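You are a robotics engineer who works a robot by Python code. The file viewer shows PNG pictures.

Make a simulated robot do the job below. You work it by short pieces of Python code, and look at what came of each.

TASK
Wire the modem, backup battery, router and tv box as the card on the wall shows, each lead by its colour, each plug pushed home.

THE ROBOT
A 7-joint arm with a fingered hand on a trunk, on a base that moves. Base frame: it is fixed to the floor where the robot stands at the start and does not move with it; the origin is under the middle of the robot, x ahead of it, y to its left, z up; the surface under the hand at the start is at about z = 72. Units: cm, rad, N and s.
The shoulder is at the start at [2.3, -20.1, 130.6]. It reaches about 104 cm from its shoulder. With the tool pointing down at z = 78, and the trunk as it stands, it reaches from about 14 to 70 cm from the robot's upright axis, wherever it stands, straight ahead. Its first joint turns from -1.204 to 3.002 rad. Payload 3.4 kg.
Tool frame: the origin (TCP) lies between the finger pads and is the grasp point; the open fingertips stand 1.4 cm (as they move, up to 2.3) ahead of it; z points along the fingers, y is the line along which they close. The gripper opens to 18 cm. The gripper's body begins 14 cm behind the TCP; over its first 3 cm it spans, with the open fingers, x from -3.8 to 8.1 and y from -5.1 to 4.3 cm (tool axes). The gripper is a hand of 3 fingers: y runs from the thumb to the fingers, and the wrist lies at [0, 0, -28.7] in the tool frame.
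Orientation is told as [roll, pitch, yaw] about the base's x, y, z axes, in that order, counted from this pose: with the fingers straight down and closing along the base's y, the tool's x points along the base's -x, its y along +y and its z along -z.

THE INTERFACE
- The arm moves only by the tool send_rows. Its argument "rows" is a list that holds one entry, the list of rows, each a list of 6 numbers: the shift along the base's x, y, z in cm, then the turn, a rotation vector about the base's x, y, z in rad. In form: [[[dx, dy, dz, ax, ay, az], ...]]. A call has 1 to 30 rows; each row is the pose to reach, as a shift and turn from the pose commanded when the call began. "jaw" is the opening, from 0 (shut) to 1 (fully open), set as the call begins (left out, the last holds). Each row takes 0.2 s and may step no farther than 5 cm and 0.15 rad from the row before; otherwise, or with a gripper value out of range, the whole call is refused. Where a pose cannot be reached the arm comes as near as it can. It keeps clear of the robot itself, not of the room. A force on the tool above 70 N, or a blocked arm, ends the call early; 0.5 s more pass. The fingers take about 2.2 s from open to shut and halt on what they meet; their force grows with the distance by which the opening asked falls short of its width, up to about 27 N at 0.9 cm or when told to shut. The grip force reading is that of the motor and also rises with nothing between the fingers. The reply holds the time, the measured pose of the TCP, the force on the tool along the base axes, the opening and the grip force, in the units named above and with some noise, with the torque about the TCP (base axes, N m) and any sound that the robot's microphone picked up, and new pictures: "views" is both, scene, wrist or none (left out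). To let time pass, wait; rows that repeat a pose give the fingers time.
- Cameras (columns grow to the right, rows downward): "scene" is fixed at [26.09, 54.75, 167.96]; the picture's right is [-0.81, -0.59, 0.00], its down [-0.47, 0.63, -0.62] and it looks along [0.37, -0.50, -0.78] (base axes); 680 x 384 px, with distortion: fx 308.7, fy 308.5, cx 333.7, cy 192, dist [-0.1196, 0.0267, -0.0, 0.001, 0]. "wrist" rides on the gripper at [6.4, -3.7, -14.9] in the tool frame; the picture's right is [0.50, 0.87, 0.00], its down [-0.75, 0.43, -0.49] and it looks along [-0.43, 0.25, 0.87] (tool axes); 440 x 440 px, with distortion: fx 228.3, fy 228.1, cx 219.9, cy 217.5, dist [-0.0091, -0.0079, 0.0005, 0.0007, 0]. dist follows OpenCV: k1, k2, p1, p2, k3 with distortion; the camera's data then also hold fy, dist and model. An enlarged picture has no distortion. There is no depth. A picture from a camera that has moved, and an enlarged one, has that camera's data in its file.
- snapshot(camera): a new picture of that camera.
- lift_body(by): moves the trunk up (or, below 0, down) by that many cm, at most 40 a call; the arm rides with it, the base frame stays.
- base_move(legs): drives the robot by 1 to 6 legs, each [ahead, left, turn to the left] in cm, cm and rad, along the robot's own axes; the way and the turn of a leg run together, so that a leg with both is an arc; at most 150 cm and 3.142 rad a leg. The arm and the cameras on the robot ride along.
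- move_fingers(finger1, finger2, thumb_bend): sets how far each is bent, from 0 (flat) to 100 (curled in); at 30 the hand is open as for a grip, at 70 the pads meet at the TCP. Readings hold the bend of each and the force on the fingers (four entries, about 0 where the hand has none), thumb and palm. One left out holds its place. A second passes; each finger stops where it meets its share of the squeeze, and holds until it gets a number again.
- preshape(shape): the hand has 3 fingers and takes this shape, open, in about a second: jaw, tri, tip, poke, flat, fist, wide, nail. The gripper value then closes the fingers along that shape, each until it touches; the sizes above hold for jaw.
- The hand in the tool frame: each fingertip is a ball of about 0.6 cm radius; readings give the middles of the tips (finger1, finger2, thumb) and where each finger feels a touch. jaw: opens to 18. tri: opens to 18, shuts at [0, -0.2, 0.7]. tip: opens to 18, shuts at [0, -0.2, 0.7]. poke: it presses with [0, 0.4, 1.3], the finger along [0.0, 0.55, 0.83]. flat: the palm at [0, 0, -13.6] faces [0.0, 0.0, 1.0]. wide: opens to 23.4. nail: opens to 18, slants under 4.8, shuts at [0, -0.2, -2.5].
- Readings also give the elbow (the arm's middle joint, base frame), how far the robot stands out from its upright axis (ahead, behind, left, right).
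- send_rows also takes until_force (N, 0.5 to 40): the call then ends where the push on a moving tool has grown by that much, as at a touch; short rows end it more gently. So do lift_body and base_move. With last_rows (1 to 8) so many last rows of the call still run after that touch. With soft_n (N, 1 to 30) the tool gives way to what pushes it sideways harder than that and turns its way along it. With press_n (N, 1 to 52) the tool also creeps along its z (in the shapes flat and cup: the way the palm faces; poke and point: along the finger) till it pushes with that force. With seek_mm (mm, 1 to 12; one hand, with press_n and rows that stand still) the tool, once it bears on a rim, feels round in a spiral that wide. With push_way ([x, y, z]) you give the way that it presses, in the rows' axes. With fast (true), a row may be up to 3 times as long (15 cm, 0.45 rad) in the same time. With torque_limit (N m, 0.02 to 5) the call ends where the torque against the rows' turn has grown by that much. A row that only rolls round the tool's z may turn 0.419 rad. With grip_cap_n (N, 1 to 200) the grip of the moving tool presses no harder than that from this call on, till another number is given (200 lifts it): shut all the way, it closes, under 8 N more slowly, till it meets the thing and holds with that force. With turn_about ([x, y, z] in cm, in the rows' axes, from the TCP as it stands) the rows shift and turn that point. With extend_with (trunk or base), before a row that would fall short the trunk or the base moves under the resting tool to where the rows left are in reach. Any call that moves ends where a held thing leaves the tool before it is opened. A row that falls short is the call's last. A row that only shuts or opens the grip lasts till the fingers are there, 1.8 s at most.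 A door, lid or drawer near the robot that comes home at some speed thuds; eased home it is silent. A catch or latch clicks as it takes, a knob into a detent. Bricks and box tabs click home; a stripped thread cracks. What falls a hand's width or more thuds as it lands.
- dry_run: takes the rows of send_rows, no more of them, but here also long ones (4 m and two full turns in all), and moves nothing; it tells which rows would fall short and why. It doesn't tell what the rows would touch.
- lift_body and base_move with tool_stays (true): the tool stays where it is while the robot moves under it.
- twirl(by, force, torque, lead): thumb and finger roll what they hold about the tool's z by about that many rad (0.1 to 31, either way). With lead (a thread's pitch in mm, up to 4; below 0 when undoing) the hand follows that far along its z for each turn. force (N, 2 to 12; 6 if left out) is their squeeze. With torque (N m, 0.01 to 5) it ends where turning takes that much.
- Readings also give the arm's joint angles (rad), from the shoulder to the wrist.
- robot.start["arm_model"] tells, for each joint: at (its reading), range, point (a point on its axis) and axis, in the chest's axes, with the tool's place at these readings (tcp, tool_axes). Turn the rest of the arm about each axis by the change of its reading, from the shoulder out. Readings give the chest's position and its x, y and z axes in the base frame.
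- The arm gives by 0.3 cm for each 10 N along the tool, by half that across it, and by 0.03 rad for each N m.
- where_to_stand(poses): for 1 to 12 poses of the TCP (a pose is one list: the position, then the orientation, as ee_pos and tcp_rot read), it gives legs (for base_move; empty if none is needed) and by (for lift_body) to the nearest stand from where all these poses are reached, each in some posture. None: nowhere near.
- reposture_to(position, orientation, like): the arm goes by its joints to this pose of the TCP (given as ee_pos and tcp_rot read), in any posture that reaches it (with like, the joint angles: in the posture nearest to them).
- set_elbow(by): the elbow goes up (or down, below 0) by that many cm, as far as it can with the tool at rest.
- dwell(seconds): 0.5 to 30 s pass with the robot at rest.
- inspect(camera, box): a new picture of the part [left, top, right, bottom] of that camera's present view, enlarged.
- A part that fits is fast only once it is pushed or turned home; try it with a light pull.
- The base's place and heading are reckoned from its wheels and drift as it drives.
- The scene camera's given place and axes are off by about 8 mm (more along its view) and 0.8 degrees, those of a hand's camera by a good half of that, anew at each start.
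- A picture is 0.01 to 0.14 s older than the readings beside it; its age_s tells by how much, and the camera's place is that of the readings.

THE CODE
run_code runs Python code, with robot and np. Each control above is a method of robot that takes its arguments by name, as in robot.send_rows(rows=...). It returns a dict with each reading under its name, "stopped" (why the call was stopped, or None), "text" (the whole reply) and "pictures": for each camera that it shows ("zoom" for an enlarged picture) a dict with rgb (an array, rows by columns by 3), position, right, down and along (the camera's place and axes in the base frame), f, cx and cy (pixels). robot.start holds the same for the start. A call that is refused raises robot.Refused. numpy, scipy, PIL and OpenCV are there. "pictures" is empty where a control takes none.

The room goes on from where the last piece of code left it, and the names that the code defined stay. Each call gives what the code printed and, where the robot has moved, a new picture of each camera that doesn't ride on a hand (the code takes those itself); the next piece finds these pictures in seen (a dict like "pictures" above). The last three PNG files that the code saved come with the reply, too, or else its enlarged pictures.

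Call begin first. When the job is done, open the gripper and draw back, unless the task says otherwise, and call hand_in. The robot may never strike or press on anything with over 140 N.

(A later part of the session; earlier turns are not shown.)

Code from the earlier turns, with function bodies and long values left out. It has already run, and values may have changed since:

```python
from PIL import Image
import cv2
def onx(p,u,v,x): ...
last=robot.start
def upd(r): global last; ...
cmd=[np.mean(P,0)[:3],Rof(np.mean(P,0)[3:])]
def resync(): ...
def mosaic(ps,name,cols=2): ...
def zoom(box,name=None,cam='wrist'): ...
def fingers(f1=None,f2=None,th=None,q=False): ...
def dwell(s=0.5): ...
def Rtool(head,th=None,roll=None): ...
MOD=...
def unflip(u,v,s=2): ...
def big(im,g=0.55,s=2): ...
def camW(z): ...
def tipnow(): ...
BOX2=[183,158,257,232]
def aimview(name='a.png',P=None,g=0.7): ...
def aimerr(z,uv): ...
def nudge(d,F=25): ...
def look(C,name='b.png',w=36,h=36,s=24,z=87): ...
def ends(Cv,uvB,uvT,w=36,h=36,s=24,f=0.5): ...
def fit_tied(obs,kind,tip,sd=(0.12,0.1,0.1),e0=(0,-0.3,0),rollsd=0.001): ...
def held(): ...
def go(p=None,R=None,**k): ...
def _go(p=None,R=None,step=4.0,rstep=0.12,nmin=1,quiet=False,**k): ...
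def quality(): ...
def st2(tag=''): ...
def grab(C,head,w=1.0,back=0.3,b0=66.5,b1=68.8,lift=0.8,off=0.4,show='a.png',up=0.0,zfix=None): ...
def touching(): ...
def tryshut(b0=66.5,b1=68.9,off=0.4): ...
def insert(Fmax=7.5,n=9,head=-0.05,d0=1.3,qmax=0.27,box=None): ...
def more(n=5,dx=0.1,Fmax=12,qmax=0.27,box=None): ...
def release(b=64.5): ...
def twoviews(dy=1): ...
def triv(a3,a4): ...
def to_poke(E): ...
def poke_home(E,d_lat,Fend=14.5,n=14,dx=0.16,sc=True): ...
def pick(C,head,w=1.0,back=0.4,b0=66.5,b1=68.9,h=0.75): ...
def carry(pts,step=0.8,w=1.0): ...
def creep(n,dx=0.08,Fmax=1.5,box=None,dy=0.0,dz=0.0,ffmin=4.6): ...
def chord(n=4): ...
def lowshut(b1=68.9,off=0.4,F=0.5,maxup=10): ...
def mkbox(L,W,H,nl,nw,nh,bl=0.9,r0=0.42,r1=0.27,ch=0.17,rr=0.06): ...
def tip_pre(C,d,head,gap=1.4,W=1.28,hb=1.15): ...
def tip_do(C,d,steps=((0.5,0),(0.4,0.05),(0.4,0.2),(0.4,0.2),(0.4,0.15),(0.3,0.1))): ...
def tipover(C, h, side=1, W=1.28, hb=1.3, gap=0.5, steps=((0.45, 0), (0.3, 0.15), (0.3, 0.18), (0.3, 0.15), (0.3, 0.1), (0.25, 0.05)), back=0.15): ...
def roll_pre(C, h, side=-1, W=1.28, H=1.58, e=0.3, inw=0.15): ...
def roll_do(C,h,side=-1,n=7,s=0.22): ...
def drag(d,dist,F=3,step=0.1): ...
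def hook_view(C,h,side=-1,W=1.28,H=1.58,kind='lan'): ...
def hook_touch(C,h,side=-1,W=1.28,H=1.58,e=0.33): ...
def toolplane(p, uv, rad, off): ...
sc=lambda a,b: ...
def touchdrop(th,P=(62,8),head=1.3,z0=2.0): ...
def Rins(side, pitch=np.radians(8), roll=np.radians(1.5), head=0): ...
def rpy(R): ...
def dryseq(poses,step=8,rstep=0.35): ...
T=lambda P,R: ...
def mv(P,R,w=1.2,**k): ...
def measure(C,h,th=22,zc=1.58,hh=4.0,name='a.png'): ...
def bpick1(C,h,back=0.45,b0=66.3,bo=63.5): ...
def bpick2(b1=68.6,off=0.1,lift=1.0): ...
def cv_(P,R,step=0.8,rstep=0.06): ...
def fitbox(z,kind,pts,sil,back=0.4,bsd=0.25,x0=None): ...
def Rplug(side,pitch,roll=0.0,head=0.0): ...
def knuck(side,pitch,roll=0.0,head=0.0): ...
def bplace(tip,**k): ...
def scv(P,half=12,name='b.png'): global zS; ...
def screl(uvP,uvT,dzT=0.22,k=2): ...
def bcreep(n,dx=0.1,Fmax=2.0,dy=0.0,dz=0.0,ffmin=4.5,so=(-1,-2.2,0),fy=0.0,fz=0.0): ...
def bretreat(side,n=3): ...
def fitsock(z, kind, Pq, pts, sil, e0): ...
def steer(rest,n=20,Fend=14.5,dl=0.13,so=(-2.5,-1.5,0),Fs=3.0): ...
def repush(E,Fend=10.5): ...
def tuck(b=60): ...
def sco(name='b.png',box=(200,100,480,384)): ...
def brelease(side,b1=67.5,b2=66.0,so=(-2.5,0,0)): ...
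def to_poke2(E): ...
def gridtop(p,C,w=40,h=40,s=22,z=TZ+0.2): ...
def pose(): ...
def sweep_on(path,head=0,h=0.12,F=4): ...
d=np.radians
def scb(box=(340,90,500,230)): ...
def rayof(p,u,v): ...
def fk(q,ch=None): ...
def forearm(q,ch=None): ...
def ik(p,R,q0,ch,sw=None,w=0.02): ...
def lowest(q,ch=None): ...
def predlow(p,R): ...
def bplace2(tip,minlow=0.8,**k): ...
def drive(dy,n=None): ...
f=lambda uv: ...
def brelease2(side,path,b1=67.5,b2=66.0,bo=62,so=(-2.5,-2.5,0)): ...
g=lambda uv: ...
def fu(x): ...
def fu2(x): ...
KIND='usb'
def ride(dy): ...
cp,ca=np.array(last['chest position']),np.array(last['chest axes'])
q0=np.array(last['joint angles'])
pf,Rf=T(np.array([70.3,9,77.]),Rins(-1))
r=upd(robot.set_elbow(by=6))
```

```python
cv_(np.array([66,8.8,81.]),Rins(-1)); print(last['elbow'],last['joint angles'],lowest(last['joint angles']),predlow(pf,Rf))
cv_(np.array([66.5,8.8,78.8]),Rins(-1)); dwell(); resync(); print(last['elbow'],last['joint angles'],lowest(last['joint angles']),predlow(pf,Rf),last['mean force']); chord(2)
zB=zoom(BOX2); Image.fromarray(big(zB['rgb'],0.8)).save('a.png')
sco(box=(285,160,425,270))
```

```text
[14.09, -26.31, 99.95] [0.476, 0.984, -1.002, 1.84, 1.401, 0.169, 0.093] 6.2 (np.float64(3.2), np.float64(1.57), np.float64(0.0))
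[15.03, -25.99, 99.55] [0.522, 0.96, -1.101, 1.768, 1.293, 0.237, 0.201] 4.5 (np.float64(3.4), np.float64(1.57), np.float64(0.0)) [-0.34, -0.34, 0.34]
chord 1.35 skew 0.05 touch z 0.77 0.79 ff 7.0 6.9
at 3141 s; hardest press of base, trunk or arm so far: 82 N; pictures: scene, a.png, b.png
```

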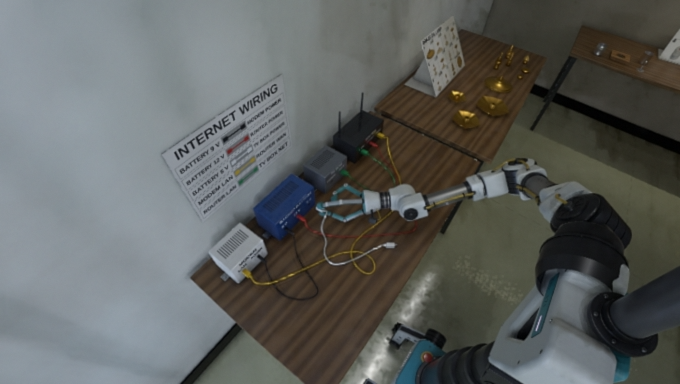

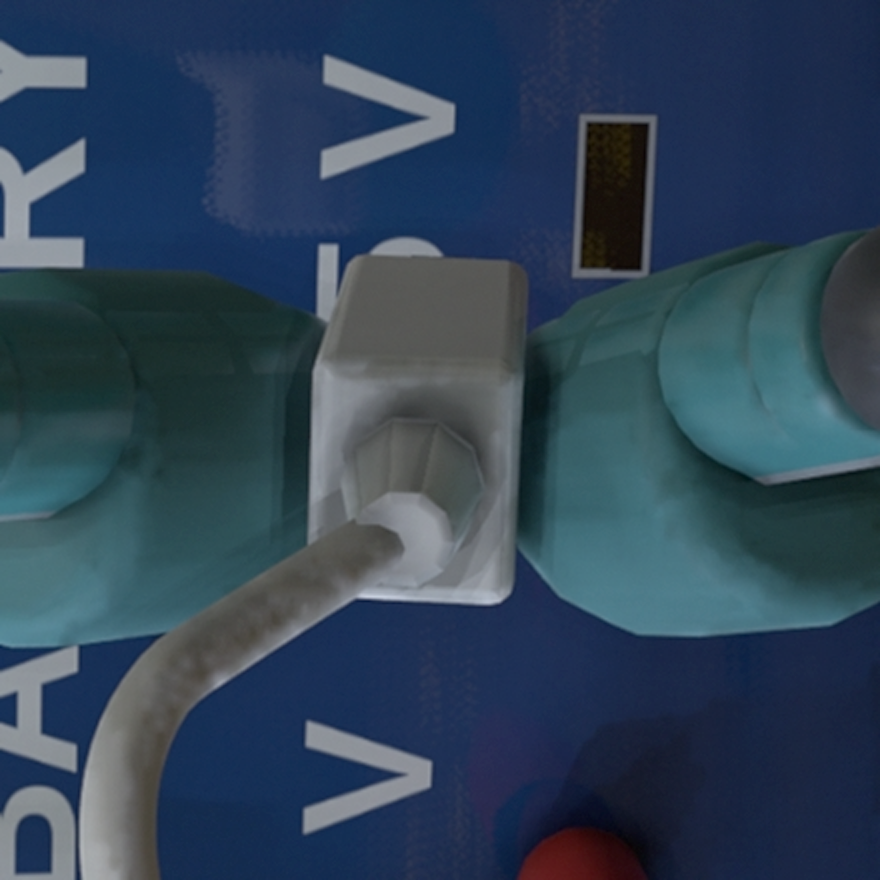

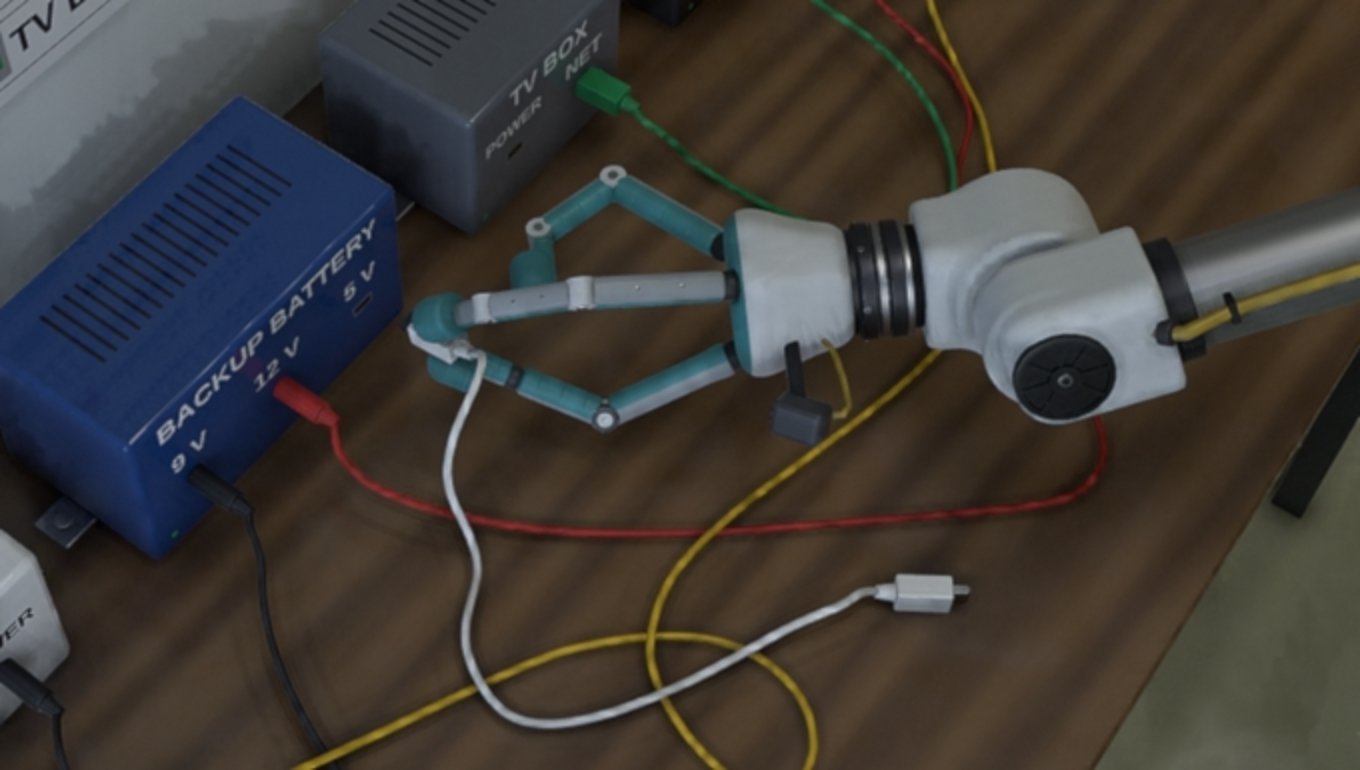

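```python
HC,HR=fitbox(zB,KIND,[((-1.38,0,0),(415,485)),((-2.36,0,0),(405,539))],[('body',p) for p in [(380,255),(490,260),(527,300),(521,450),(515,570),(480,604),(400,602),(310,450),(333,300)]],back=0.35,bsd=0.06)
SIDE=-1; HEAD=0.0
for pt,ro in [(7.5,1.5),(6,1.5),(5,1),(4,0),(7,2)]: print(pt,ro,knuck(SIDE,d(pt),d(ro)))
PORT=np.array([72.5,8.7,76.68]); PORT=aimerr(zB,(614,196))
aimview('a.png',g=0.8);
```

```text
in hand: offset [ 0.36 -0.07  0.04] roll,pitch,yaw [0.029, -0.029, -0.052] res [0.4, 0.3, 0.1, 0.6, -0.0, -0.4, 0.2, -0.0, -0.3, -0.8, -0.2, 0.3, 0.1, -0.2, -0.1, -0.4] sd [0.057, 0.007, 0.017, 0.012, 0.006, 0.005]
7.5 1.5 0.25
6 1.5 -0.02
5 1 -0.22
4 0 -0.45
7 2 0.19
port [72.5   8.47 76.31] minus tip [ 3.47 -0.39 -2.05]
at 3141 s; hardest press of base, trunk or arm so far: 82 N; pictures: a.png
```

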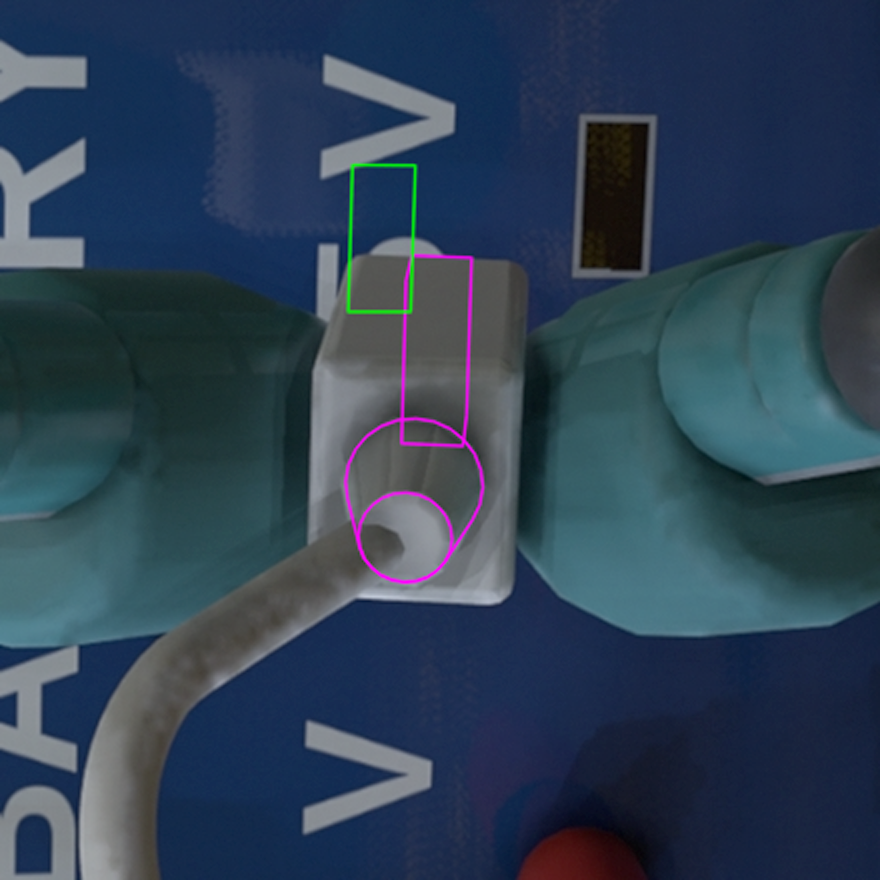

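```python
PITCH=d(9.5); PROLL=d(1.0); print(knuck(SIDE,PITCH,PROLL))
bplace2(PORT+[-2.5,0,1.0],step=0.4) and bplace2(PORT+[-1.3,0,0.1],step=0.3)
zA=aimview('a.png',g=0.8); print(last['finger forces']); scv(PORT+[-1,-2.2,0],7);
```

```text
0.58
pred (np.float64(4.0), np.float64(1.65), np.float64(0.0)) now 4.1 [0.644, 0.949, -1.292, 1.649, 1.103, 0.368, 0.417] tip-port [-2.5 -0.   1. ] [0.08, 0.3, 0.41] [1.59, 23.52, 120.79]
pred (np.float64(3.4), np.float64(1.58), np.float64(0.0)) now 3.5 [0.677, 0.916, -1.333, 1.583, 1.065, 0.394, 0.471] tip-port [-1.3 -0.   0.1] [0.1, -0.14, -0.03] [1.59, 23.52, 120.79]
[6.8, 0.0, 0.0, 0.1, 6.8, 0.0]
at 3146 s; hardest press of base, trunk or arm so far: 82 N; pictures: scene, a.png, b.png
```

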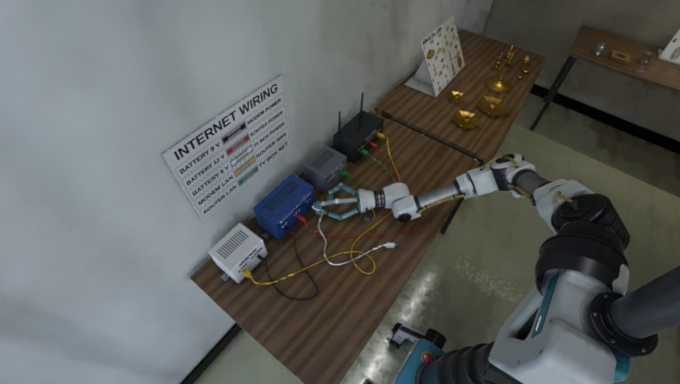

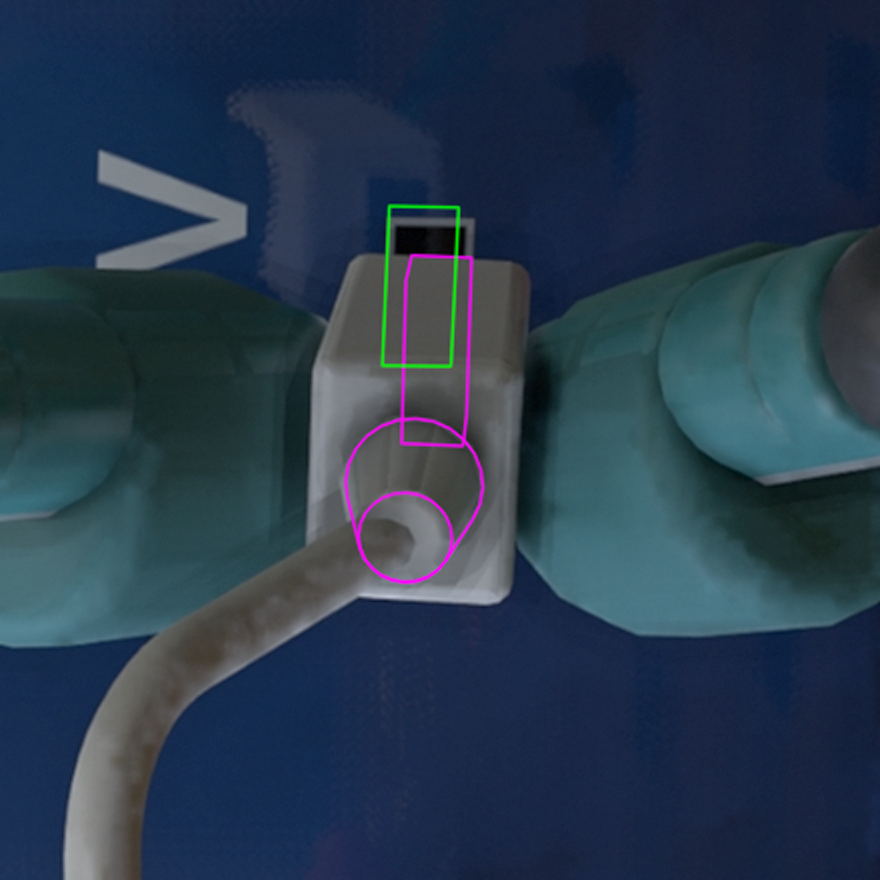

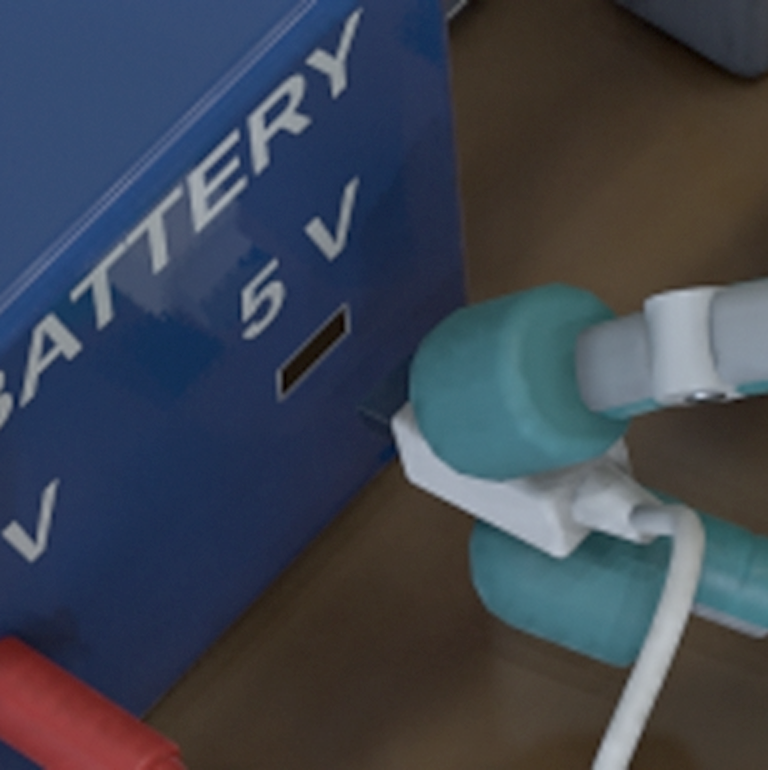

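```python
e=screl((281,385),(359,411),dzT=0.1)
PORT[0]=0.5*(PORT[0]+tipnow()[0]+e[0]); PORT=aimerr(zA,(428,306))
bplace2(PORT+[-0.5,0,0.03],step=0.25)
zA=aimview('a.png',g=0.8); scv(PORT+[-1,-2.2,0],7);
```

```text
scene: port [72.69  7.09 76.68] port minus tip [ 1.16  0.23 -0.1 ]
port [72.43  8.61 76.35] minus tip [ 1.23  0.14 -0.06]
pred (np.float64(3.5), np.float64(1.55), np.float64(0.0)) now 3.6 [0.695, 0.901, -1.346, 1.557, 1.052, 0.4, 0.49] tip-port [-0.5  -0.    0.03] [-0.03, -0.54, -0.37] [1.6, 23.53, 120.79]
at 3147 s; hardest press of base, trunk or arm so far: 82 N; pictures: scene, a.png, b.png
```

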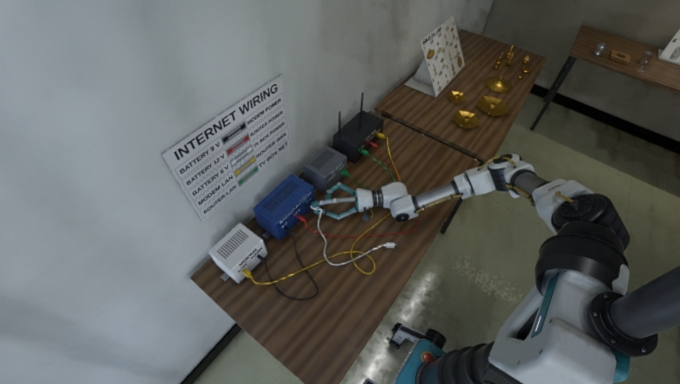

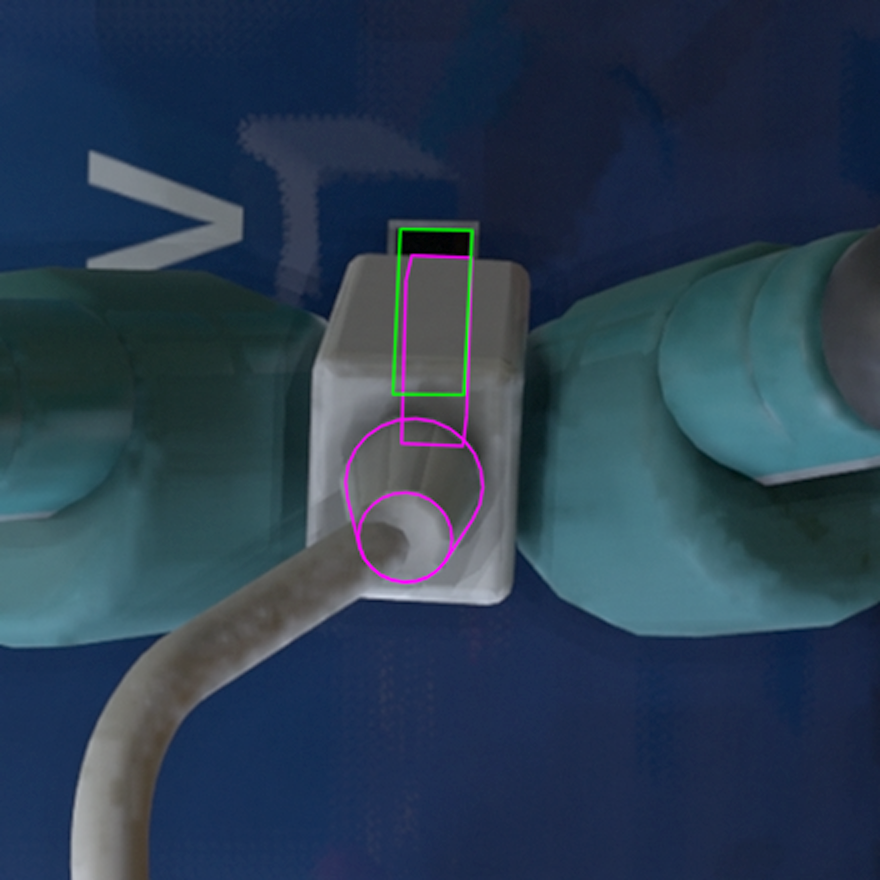

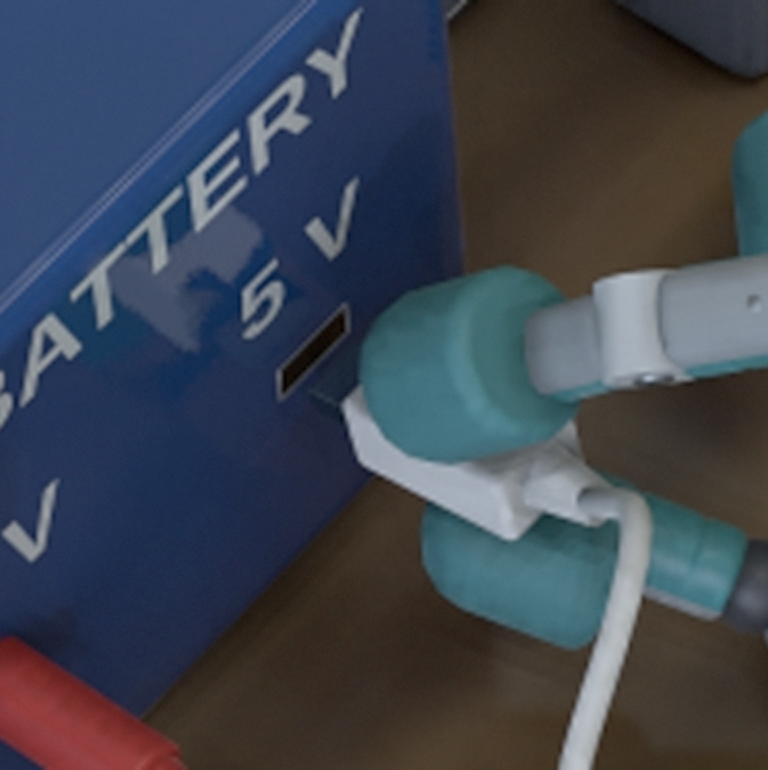

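```python
bcreep(10,dx=0.1,Fmax=2.5,so=(-1,-2.2,0),ffmin=3.5); print(lowest(last['joint angles']),last['finger forces'])
```

```text
cmd [69.19  7.69 76.93] ee [69.16, 7.55, 76.96] F [0.13, -0.17, 0.3] ff 6.9 7.0 heard None touch [[0.77, 0.28, 0.79], [0.27, -0.88, 0.79]]
   depth -0.40
cmd [69.29  7.69 76.93] ee [69.39, 7.44, 76.98] F [0.43, -0.11, -0.35] ff 6.9 7.0 heard None touch [[0.73, 0.36, 0.76], [0.25, -0.95, 0.76]]
   depth -0.30
cmd [69.39  7.69 76.93] ee [69.46, 7.54, 76.99] F [-0.02, 0.03, -0.08] ff 6.9 7.0 heard None touch [[0.82, 0.33, 0.76], [0.22, -0.96, 0.79]]
   depth -0.20
cmd [69.49  7.69 76.93] ee [69.53, 7.63, 77.0] F [0.24, 0.06, 0.28] ff 6.8 7.0 heard None touch [[0.81, 0.36, 0.82], [0.16, -1.01, 0.83]]
   depth -0.10
cmd [69.59  7.69 76.93] ee [69.64, 7.54, 76.91] F [-0.87, -0.03, -0.32] ff 7.0 7.2 heard None touch [[0.81, 0.32, 0.8], [0.25, -0.91, 0.82]]
   depth 0.00
cmd [69.69  7.69 76.93] ee [69.66, 7.5, 76.87] F [-1.63, 0.11, 0.13] ff 7.0 7.0 heard None touch [[0.72, 0.24, 0.82], [0.18, -0.94, 0.88]]
   depth 0.10
cmd [69.79  7.69 76.93] ee [69.79, 7.52, 76.89] F [-2.04, 0.05, -0.09] ff 6.8 7.2 heard None touch [[0.82, 0.21, 0.86], [0.27, -0.96, 0.77]]
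   depth 0.20
cmd [69.89  7.69 76.93] ee [69.85, 7.45, 76.92] F [-2.96, -0.24, -0.21] ff 6.8 7.3 heard None touch [[0.73, 0.28, 0.84], [0.21, -0.92, 0.87]]
   depth 0.30
3.8 [6.8, 0.0, 0.1, 0.0, 7.3, 0.0]
at 3158 s; hardest press of base, trunk or arm so far: 82 N; pictures: scene, a.png
```

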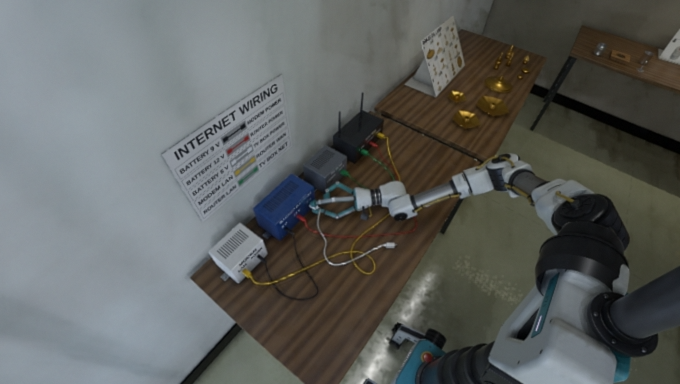

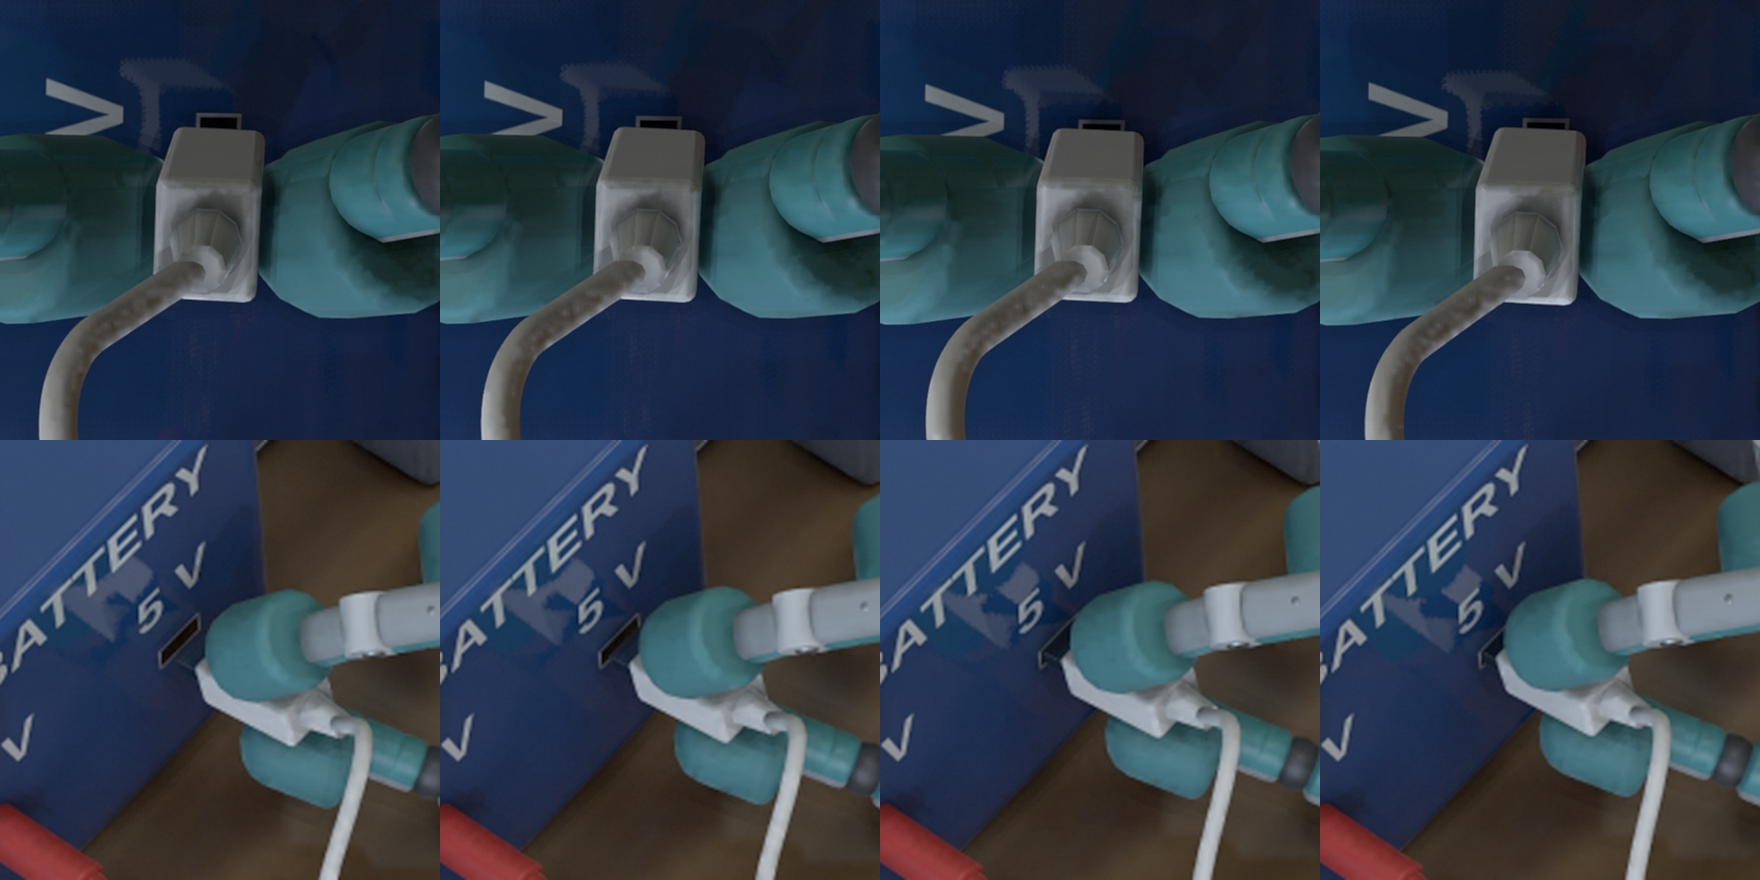

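```python
def steps(L,Fmax=6.5,so=(-1,-2.2,0),ffmin=3.0):
    ims=[];ss=[]
    for dd in L:
        h=nudge(dd); ims.append(big(zoom(BOX2)['rgb'],0.8,1)); ss.append(cv2.resize(scv(PORT+so,7,None),(440,440))); ff=last['finger forces']
        if h or last['mean force'][2]>1.8 or last['mean force'][0]<-Fmax or min(ff[0],ff[4])<ffmin: break
    k=np.linspace(0,len(ims)-1,min(4,len(ims))).round().astype(int)
    mosaic([ims[i] for i in k]+[ss[i] for i in k],'a.png',len(k)); print(last['finger forces'],tipnow()-PORT)
steps([[0.03,0,-0.08],[0.05,0,-0.08],[0.07,0,-0.06],[0.1,0,-0.03],[0.1,0,0]],Fmax=5.5)
```

```text
cmd [69.92  7.69 76.85] ee [69.99, 7.68, 76.99] F [-3.76, -0.03, 0.73] ff 7.2 7.0 heard None touch [[0.76, 0.31, 0.82], [0.21, -0.95, 0.8]]
cmd [69.97  7.69 76.77] ee [69.99, 7.69, 76.96] F [-3.69, 0.01, 0.59] ff 7.2 7.0 heard None touch [[0.91, 0.25, 0.77], [0.21, -0.9, 0.83]]
cmd [70.04  7.69 76.71] ee [69.98, 7.57, 76.88] F [-5.03, -0.23, 1.4] ff 7.6 7.9 heard None touch [[0.96, 0.14, 0.83], [0.2, -0.82, 0.69]]
cmd [70.14  7.69 76.68] ee [70.19, 7.45, 76.81] F [-1.24, 0.44, -0.22] ff 3.9 4.1 heard None touch [[0.83, 0.43, 0.79], [0.07, -0.69, 0.71]]
cmd [70.24  7.69 76.68] ee [70.27, 7.58, 76.77] F [-0.64, -0.79, 1.84] ff 3.1 4.4 heard None touch [[0.92, 0.21, 0.77], [0.22, -0.9, 0.74]]
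[3.1, 0.1, 0.0, 0.1, 4.4, 0.1] [ 0.65 -0.   -0.22]
at 3165 s; hardest press of base, trunk or arm so far: 82 N; pictures: scene, a.png
```

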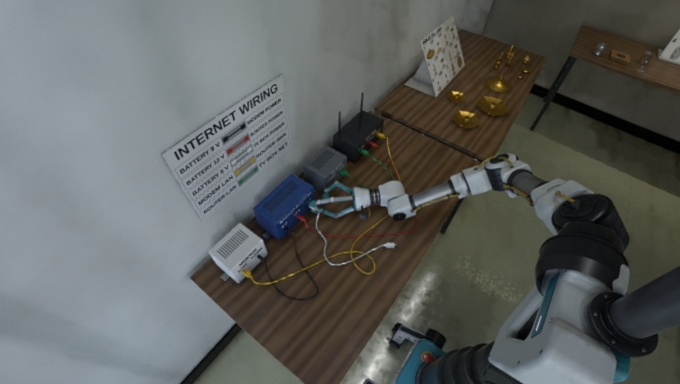

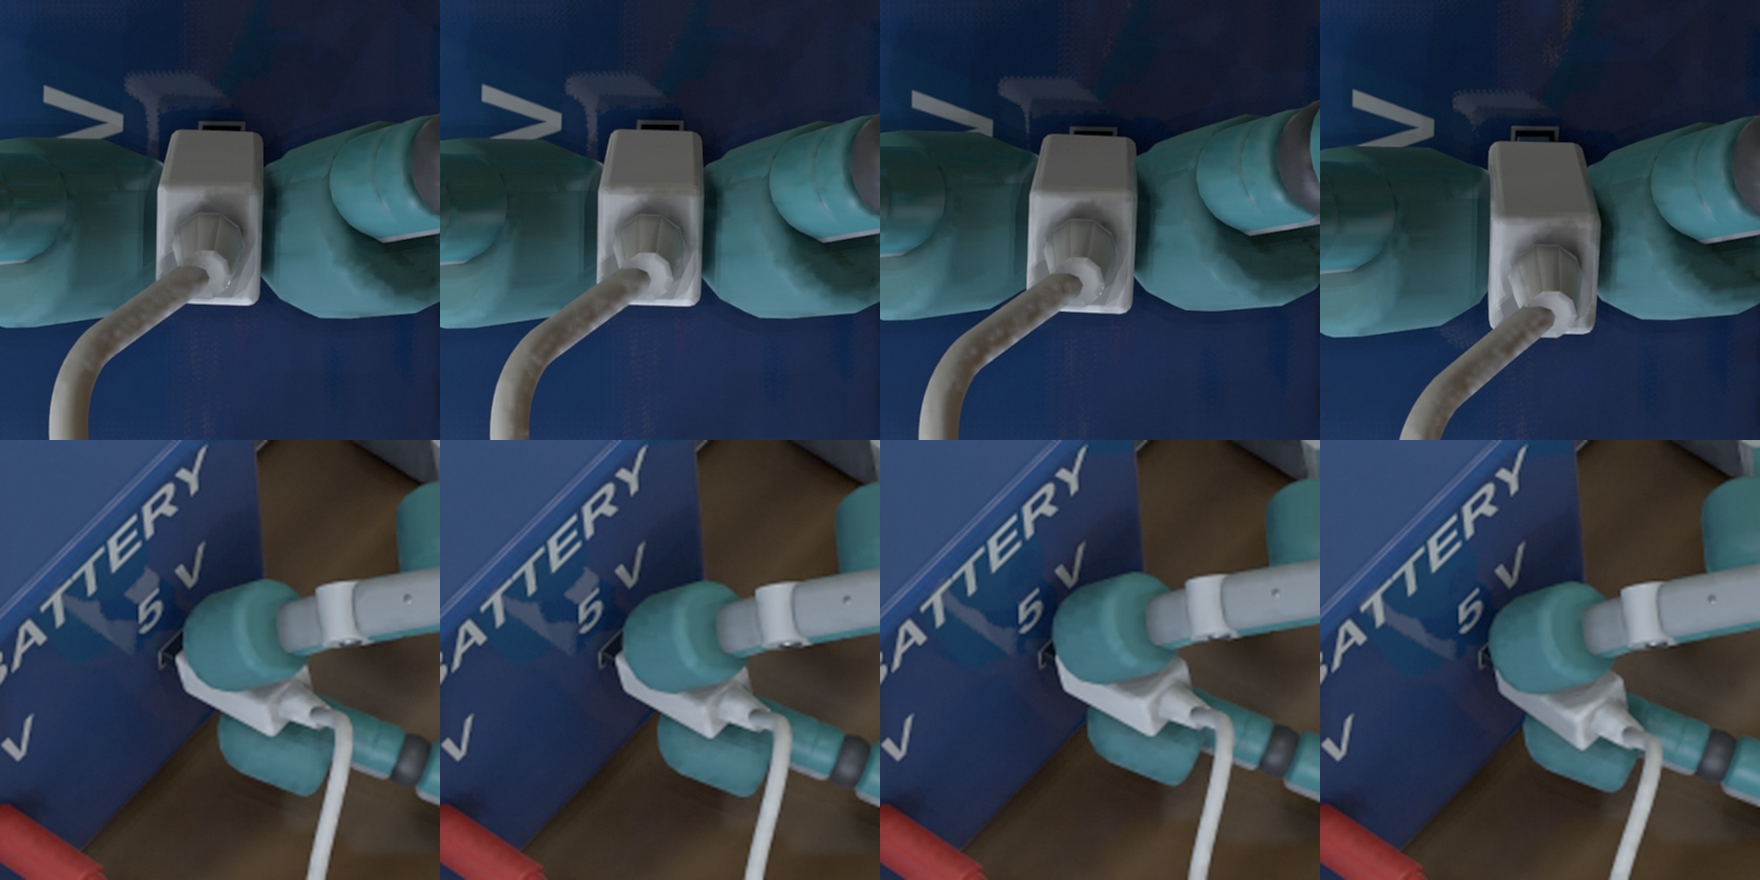

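```python
def settle(n=3,so=(-1,-2.2,0),g=0.8):
    for i in range(n):
        dwell(); print(last['finger forces'],last['mean force'],last.get('touch'),last['bend'],last['fingertips'][0],last['fingertips'][2])
    z=zoom(BOX2); mosaic([big(z['rgb'],g),cv2.resize(scv(PORT+so,6,None),(880,880))],'a.png'); return z
zC=settle()
```

```text
[2.9, 0.1, 0.1, 0.0, 4.4, 0.0] [-0.32, -0.68, 1.56] [[0.88, 0.16, 0.78], None, [0.2, -0.85, 0.71]] [68.0, 74.0, 68.0] [1.02, 0.5, 0.8] [-0.09, -1.2, 0.83]
[3.0, 0.0, 0.1, 0.1, 4.2, 0.0] [-0.13, -1.06, 1.69] [[0.85, 0.19, 0.83], None, [0.22, -0.88, 0.69]] [68.0, 74.0, 68.0] [1.02, 0.5, 0.8] [-0.09, -1.2, 0.83]
[3.0, 0.0, 0.0, 0.0, 4.3, 0.0] [-0.58, -1.06, 1.52] [[0.87, 0.24, 0.78], None, [0.22, -0.94, 0.71]] [68.0, 74.0, 68.0] [1.02, 0.5, 0.8] [-0.09, -1.2, 0.83]
at 3167 s; hardest press of base, trunk or arm so far: 82 N; pictures: scene, a.png
```

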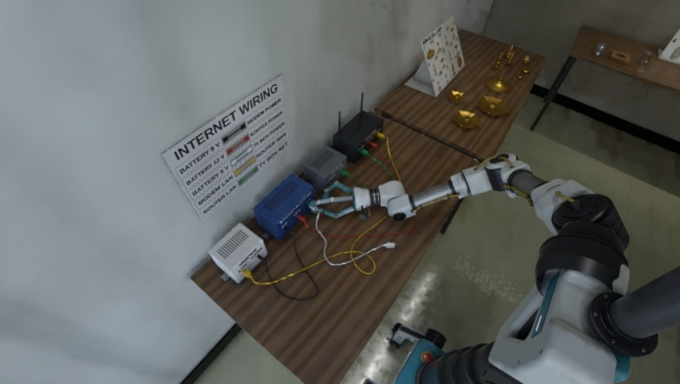

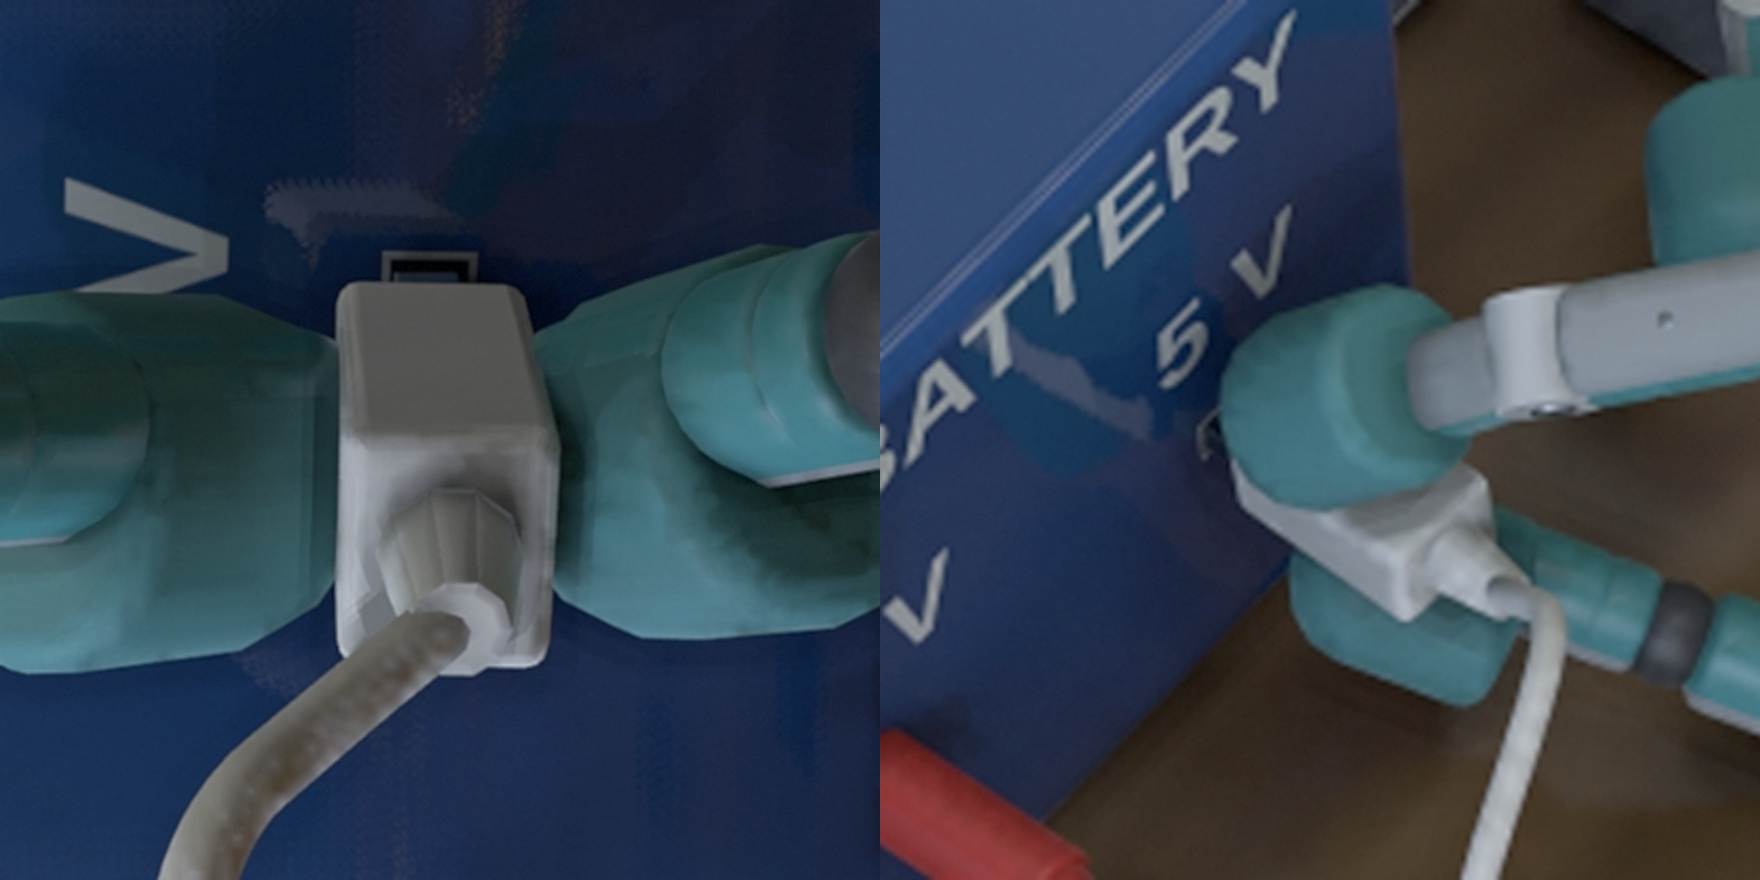

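```python
def plugstate(z,rear,boot,sil,hole_top,back=0.1):
    global HC,HR
    HC,HR=fitbox(z,KIND,[((-1.38,0,0),rear),((-2.36,0,0),boot)],[('body',p) for p in sil],back=back,bsd=0.2)
    Cw=cmd[0]+cmd[1]@HC; Rw=cmd[1]@HR; a=Rw[:,0]; front=Cw+a*MOD[KIND]['front']
    H=onx(camW(z),*unflip(*hole_top),PORT[0])+[0,-0.65*SIDE,0]
    print('axis yaw %.1f pitch(down) %.1f roll %.1f'%(np.degrees(np.arctan2(a[1],a[0])),np.degrees(-np.arcsin(a[2])),np.degrees(np.arcsin(Rw[2,1]))),'front-hole',front-H,'hole',H)
plugstate(zC,(446,550),(462,628),[(360,282),(500,284),(336,300),(339,440),(336,620),(540,345),(560,450),(552,620),(520,668)],(429,260))
```

```text
in hand: offset [-0.03 -0.12 -0.11] roll,pitch,yaw [0.023, -0.115, 0.04] res [-1.1, -0.9, 1.1, 0.8, -0.2, -0.3, 1.1, -1.4, 1.1, 0.7, 0.1, 0.0, -0.3, 0.7, 0.3, -0.8] sd [0.129, 0.006, 0.036, 0.011, 0.009, 0.005]
axis yaw -4.7 pitch(down) 4.0 roll 1.5 front-hole [-0.74  0.08  0.06] hole [72.43  8.57 76.32]
at 3167 s; hardest press of base, trunk or arm so far: 82 N; pictures: none, as the robot has not moved
```

```python
nudge([0,-0.06,0.06]); nudge([0,-0.06,0.05])
fingers(68.3,None,68.4); zC=settle()
```

```text
cmd [70.24  7.63 76.74] ee [70.28, 7.55, 76.81] F [-0.57, -0.23, 0.58] ff 2.8 3.1 heard None touch [[0.94, 0.15, 0.91], [0.17, -1.05, 0.85]]
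cmd [70.24  7.57 76.79] ee [70.31, 7.34, 76.85] F [-1.25, -0.27, -0.38] ff 2.6 3.0 heard None touch [[0.93, 0.1, 0.8], [0.26, -0.99, 0.82]]
tips [[0.96, 0.8, 0.72], [-1.39, 0.73, -4.56], [0.05, -0.96, 0.72]] bend [68.0, 74.0, 68.0] ff [2.7, 0.0, 0.0, 0.0, 3.4, 0.0] F [-1.7, 0.5, -0.2] None
[2.8, 0.1, 0.0, 0.0, 3.5, 0.1] [-1.85, 0.46, 0.06] [[0.79, 0.41, 0.7], None, [0.09, -0.72, 0.65]] [68.0, 74.0, 68.0] [0.96, 0.8, 0.72] [0.05, -0.96, 0.72]
[2.9, 0.1, 0.0, 0.0, 3.5, 0.1] [-1.49, 0.39, -0.09] [[0.79, 0.36, 0.71], None, [0.08, -0.68, 0.72]] [68.0, 74.0, 68.0] [0.96, 0.8, 0.72] [0.05, -0.96, 0.72]
[2.9, 0.1, 0.0, 0.1, 3.5, 0.1] [-1.84, 0.48, -0.11] [[0.8, 0.37, 0.71], None, [0.09, -0.63, 0.7]] [68.0, 74.0, 68.0] [0.96, 0.8, 0.72] [0.05, -0.96, 0.72]
at 3172 s; hardest press of base, trunk or arm so far: 82 N; pictures: scene, a.png
```

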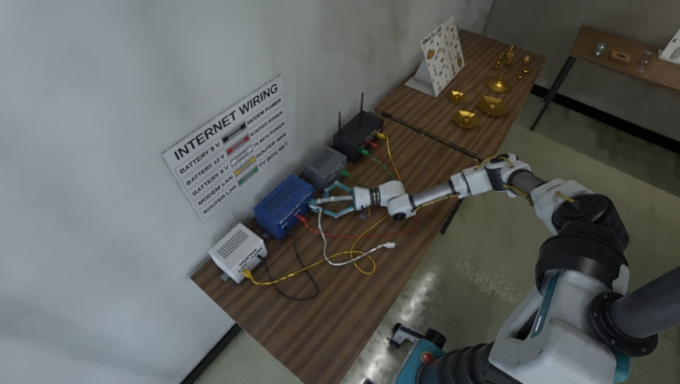

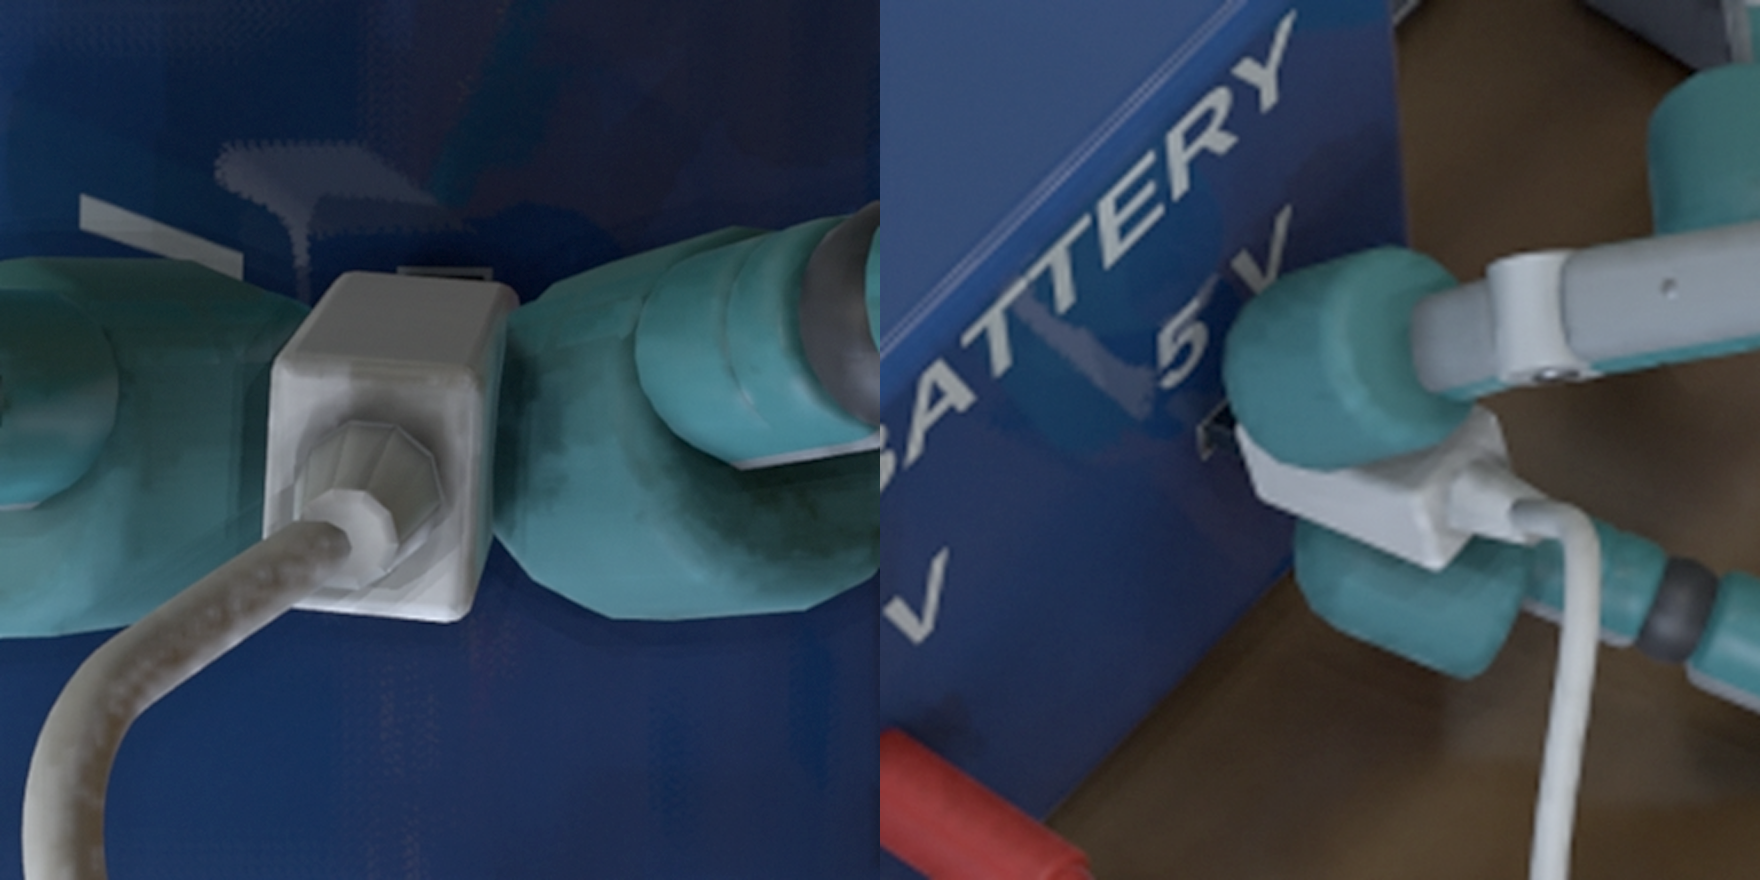

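```python
fingers(68.0,None,None); dwell(); print(last['finger forces'],last['mean force'])
if last['finger forces'][0]<5.5: fingers(68.3,None,None)
zC=settle(2)
```

```text
tips [[1.11, 0.38, 0.99], [-1.39, 0.73, -4.56], [0.03, -1.13, 0.82]] bend [67.0, 74.0, 68.0] ff [3.2, 0.0, 0.0, 0.0, 3.2, 0.1] F [-1.4, -0.4, -0.7] None
[3.2, 0.0, 0.0, 0.0, 3.0, 0.0] [-1.57, -0.3, 0.28]
tips [[1.12, 0.48, 0.76], [-1.39, 0.73, -4.56], [-0.03, -1.29, 0.8]] bend [68.0, 74.0, 68.0] ff [2.4, 0.0, 0.0, 0.0, 2.0, 0.0] F [-0.7, -0.5, 0.7] None
[3.7, 0.0, 0.0, 0.0, 3.5, 0.0] [-0.73, -0.05, 0.54] [[0.79, 0.26, 0.81], None, [0.26, -0.87, 0.7]] [68.0, 74.0, 67.0] [1.01, 0.62, 0.68] [-0.05, -1.17, 0.7]
[3.6, 0.1, 0.1, 0.0, 3.4, 0.0] [-1.17, -0.11, 0.05] [[0.79, 0.24, 0.76], None, [0.1, -0.89, 0.67]] [68.0, 74.0, 67.0] [1.01, 0.62, 0.68] [-0.05, -1.17, 0.7]
at 3176 s; hardest press of base, trunk or arm so far: 82 N; pictures: scene, a.png
```

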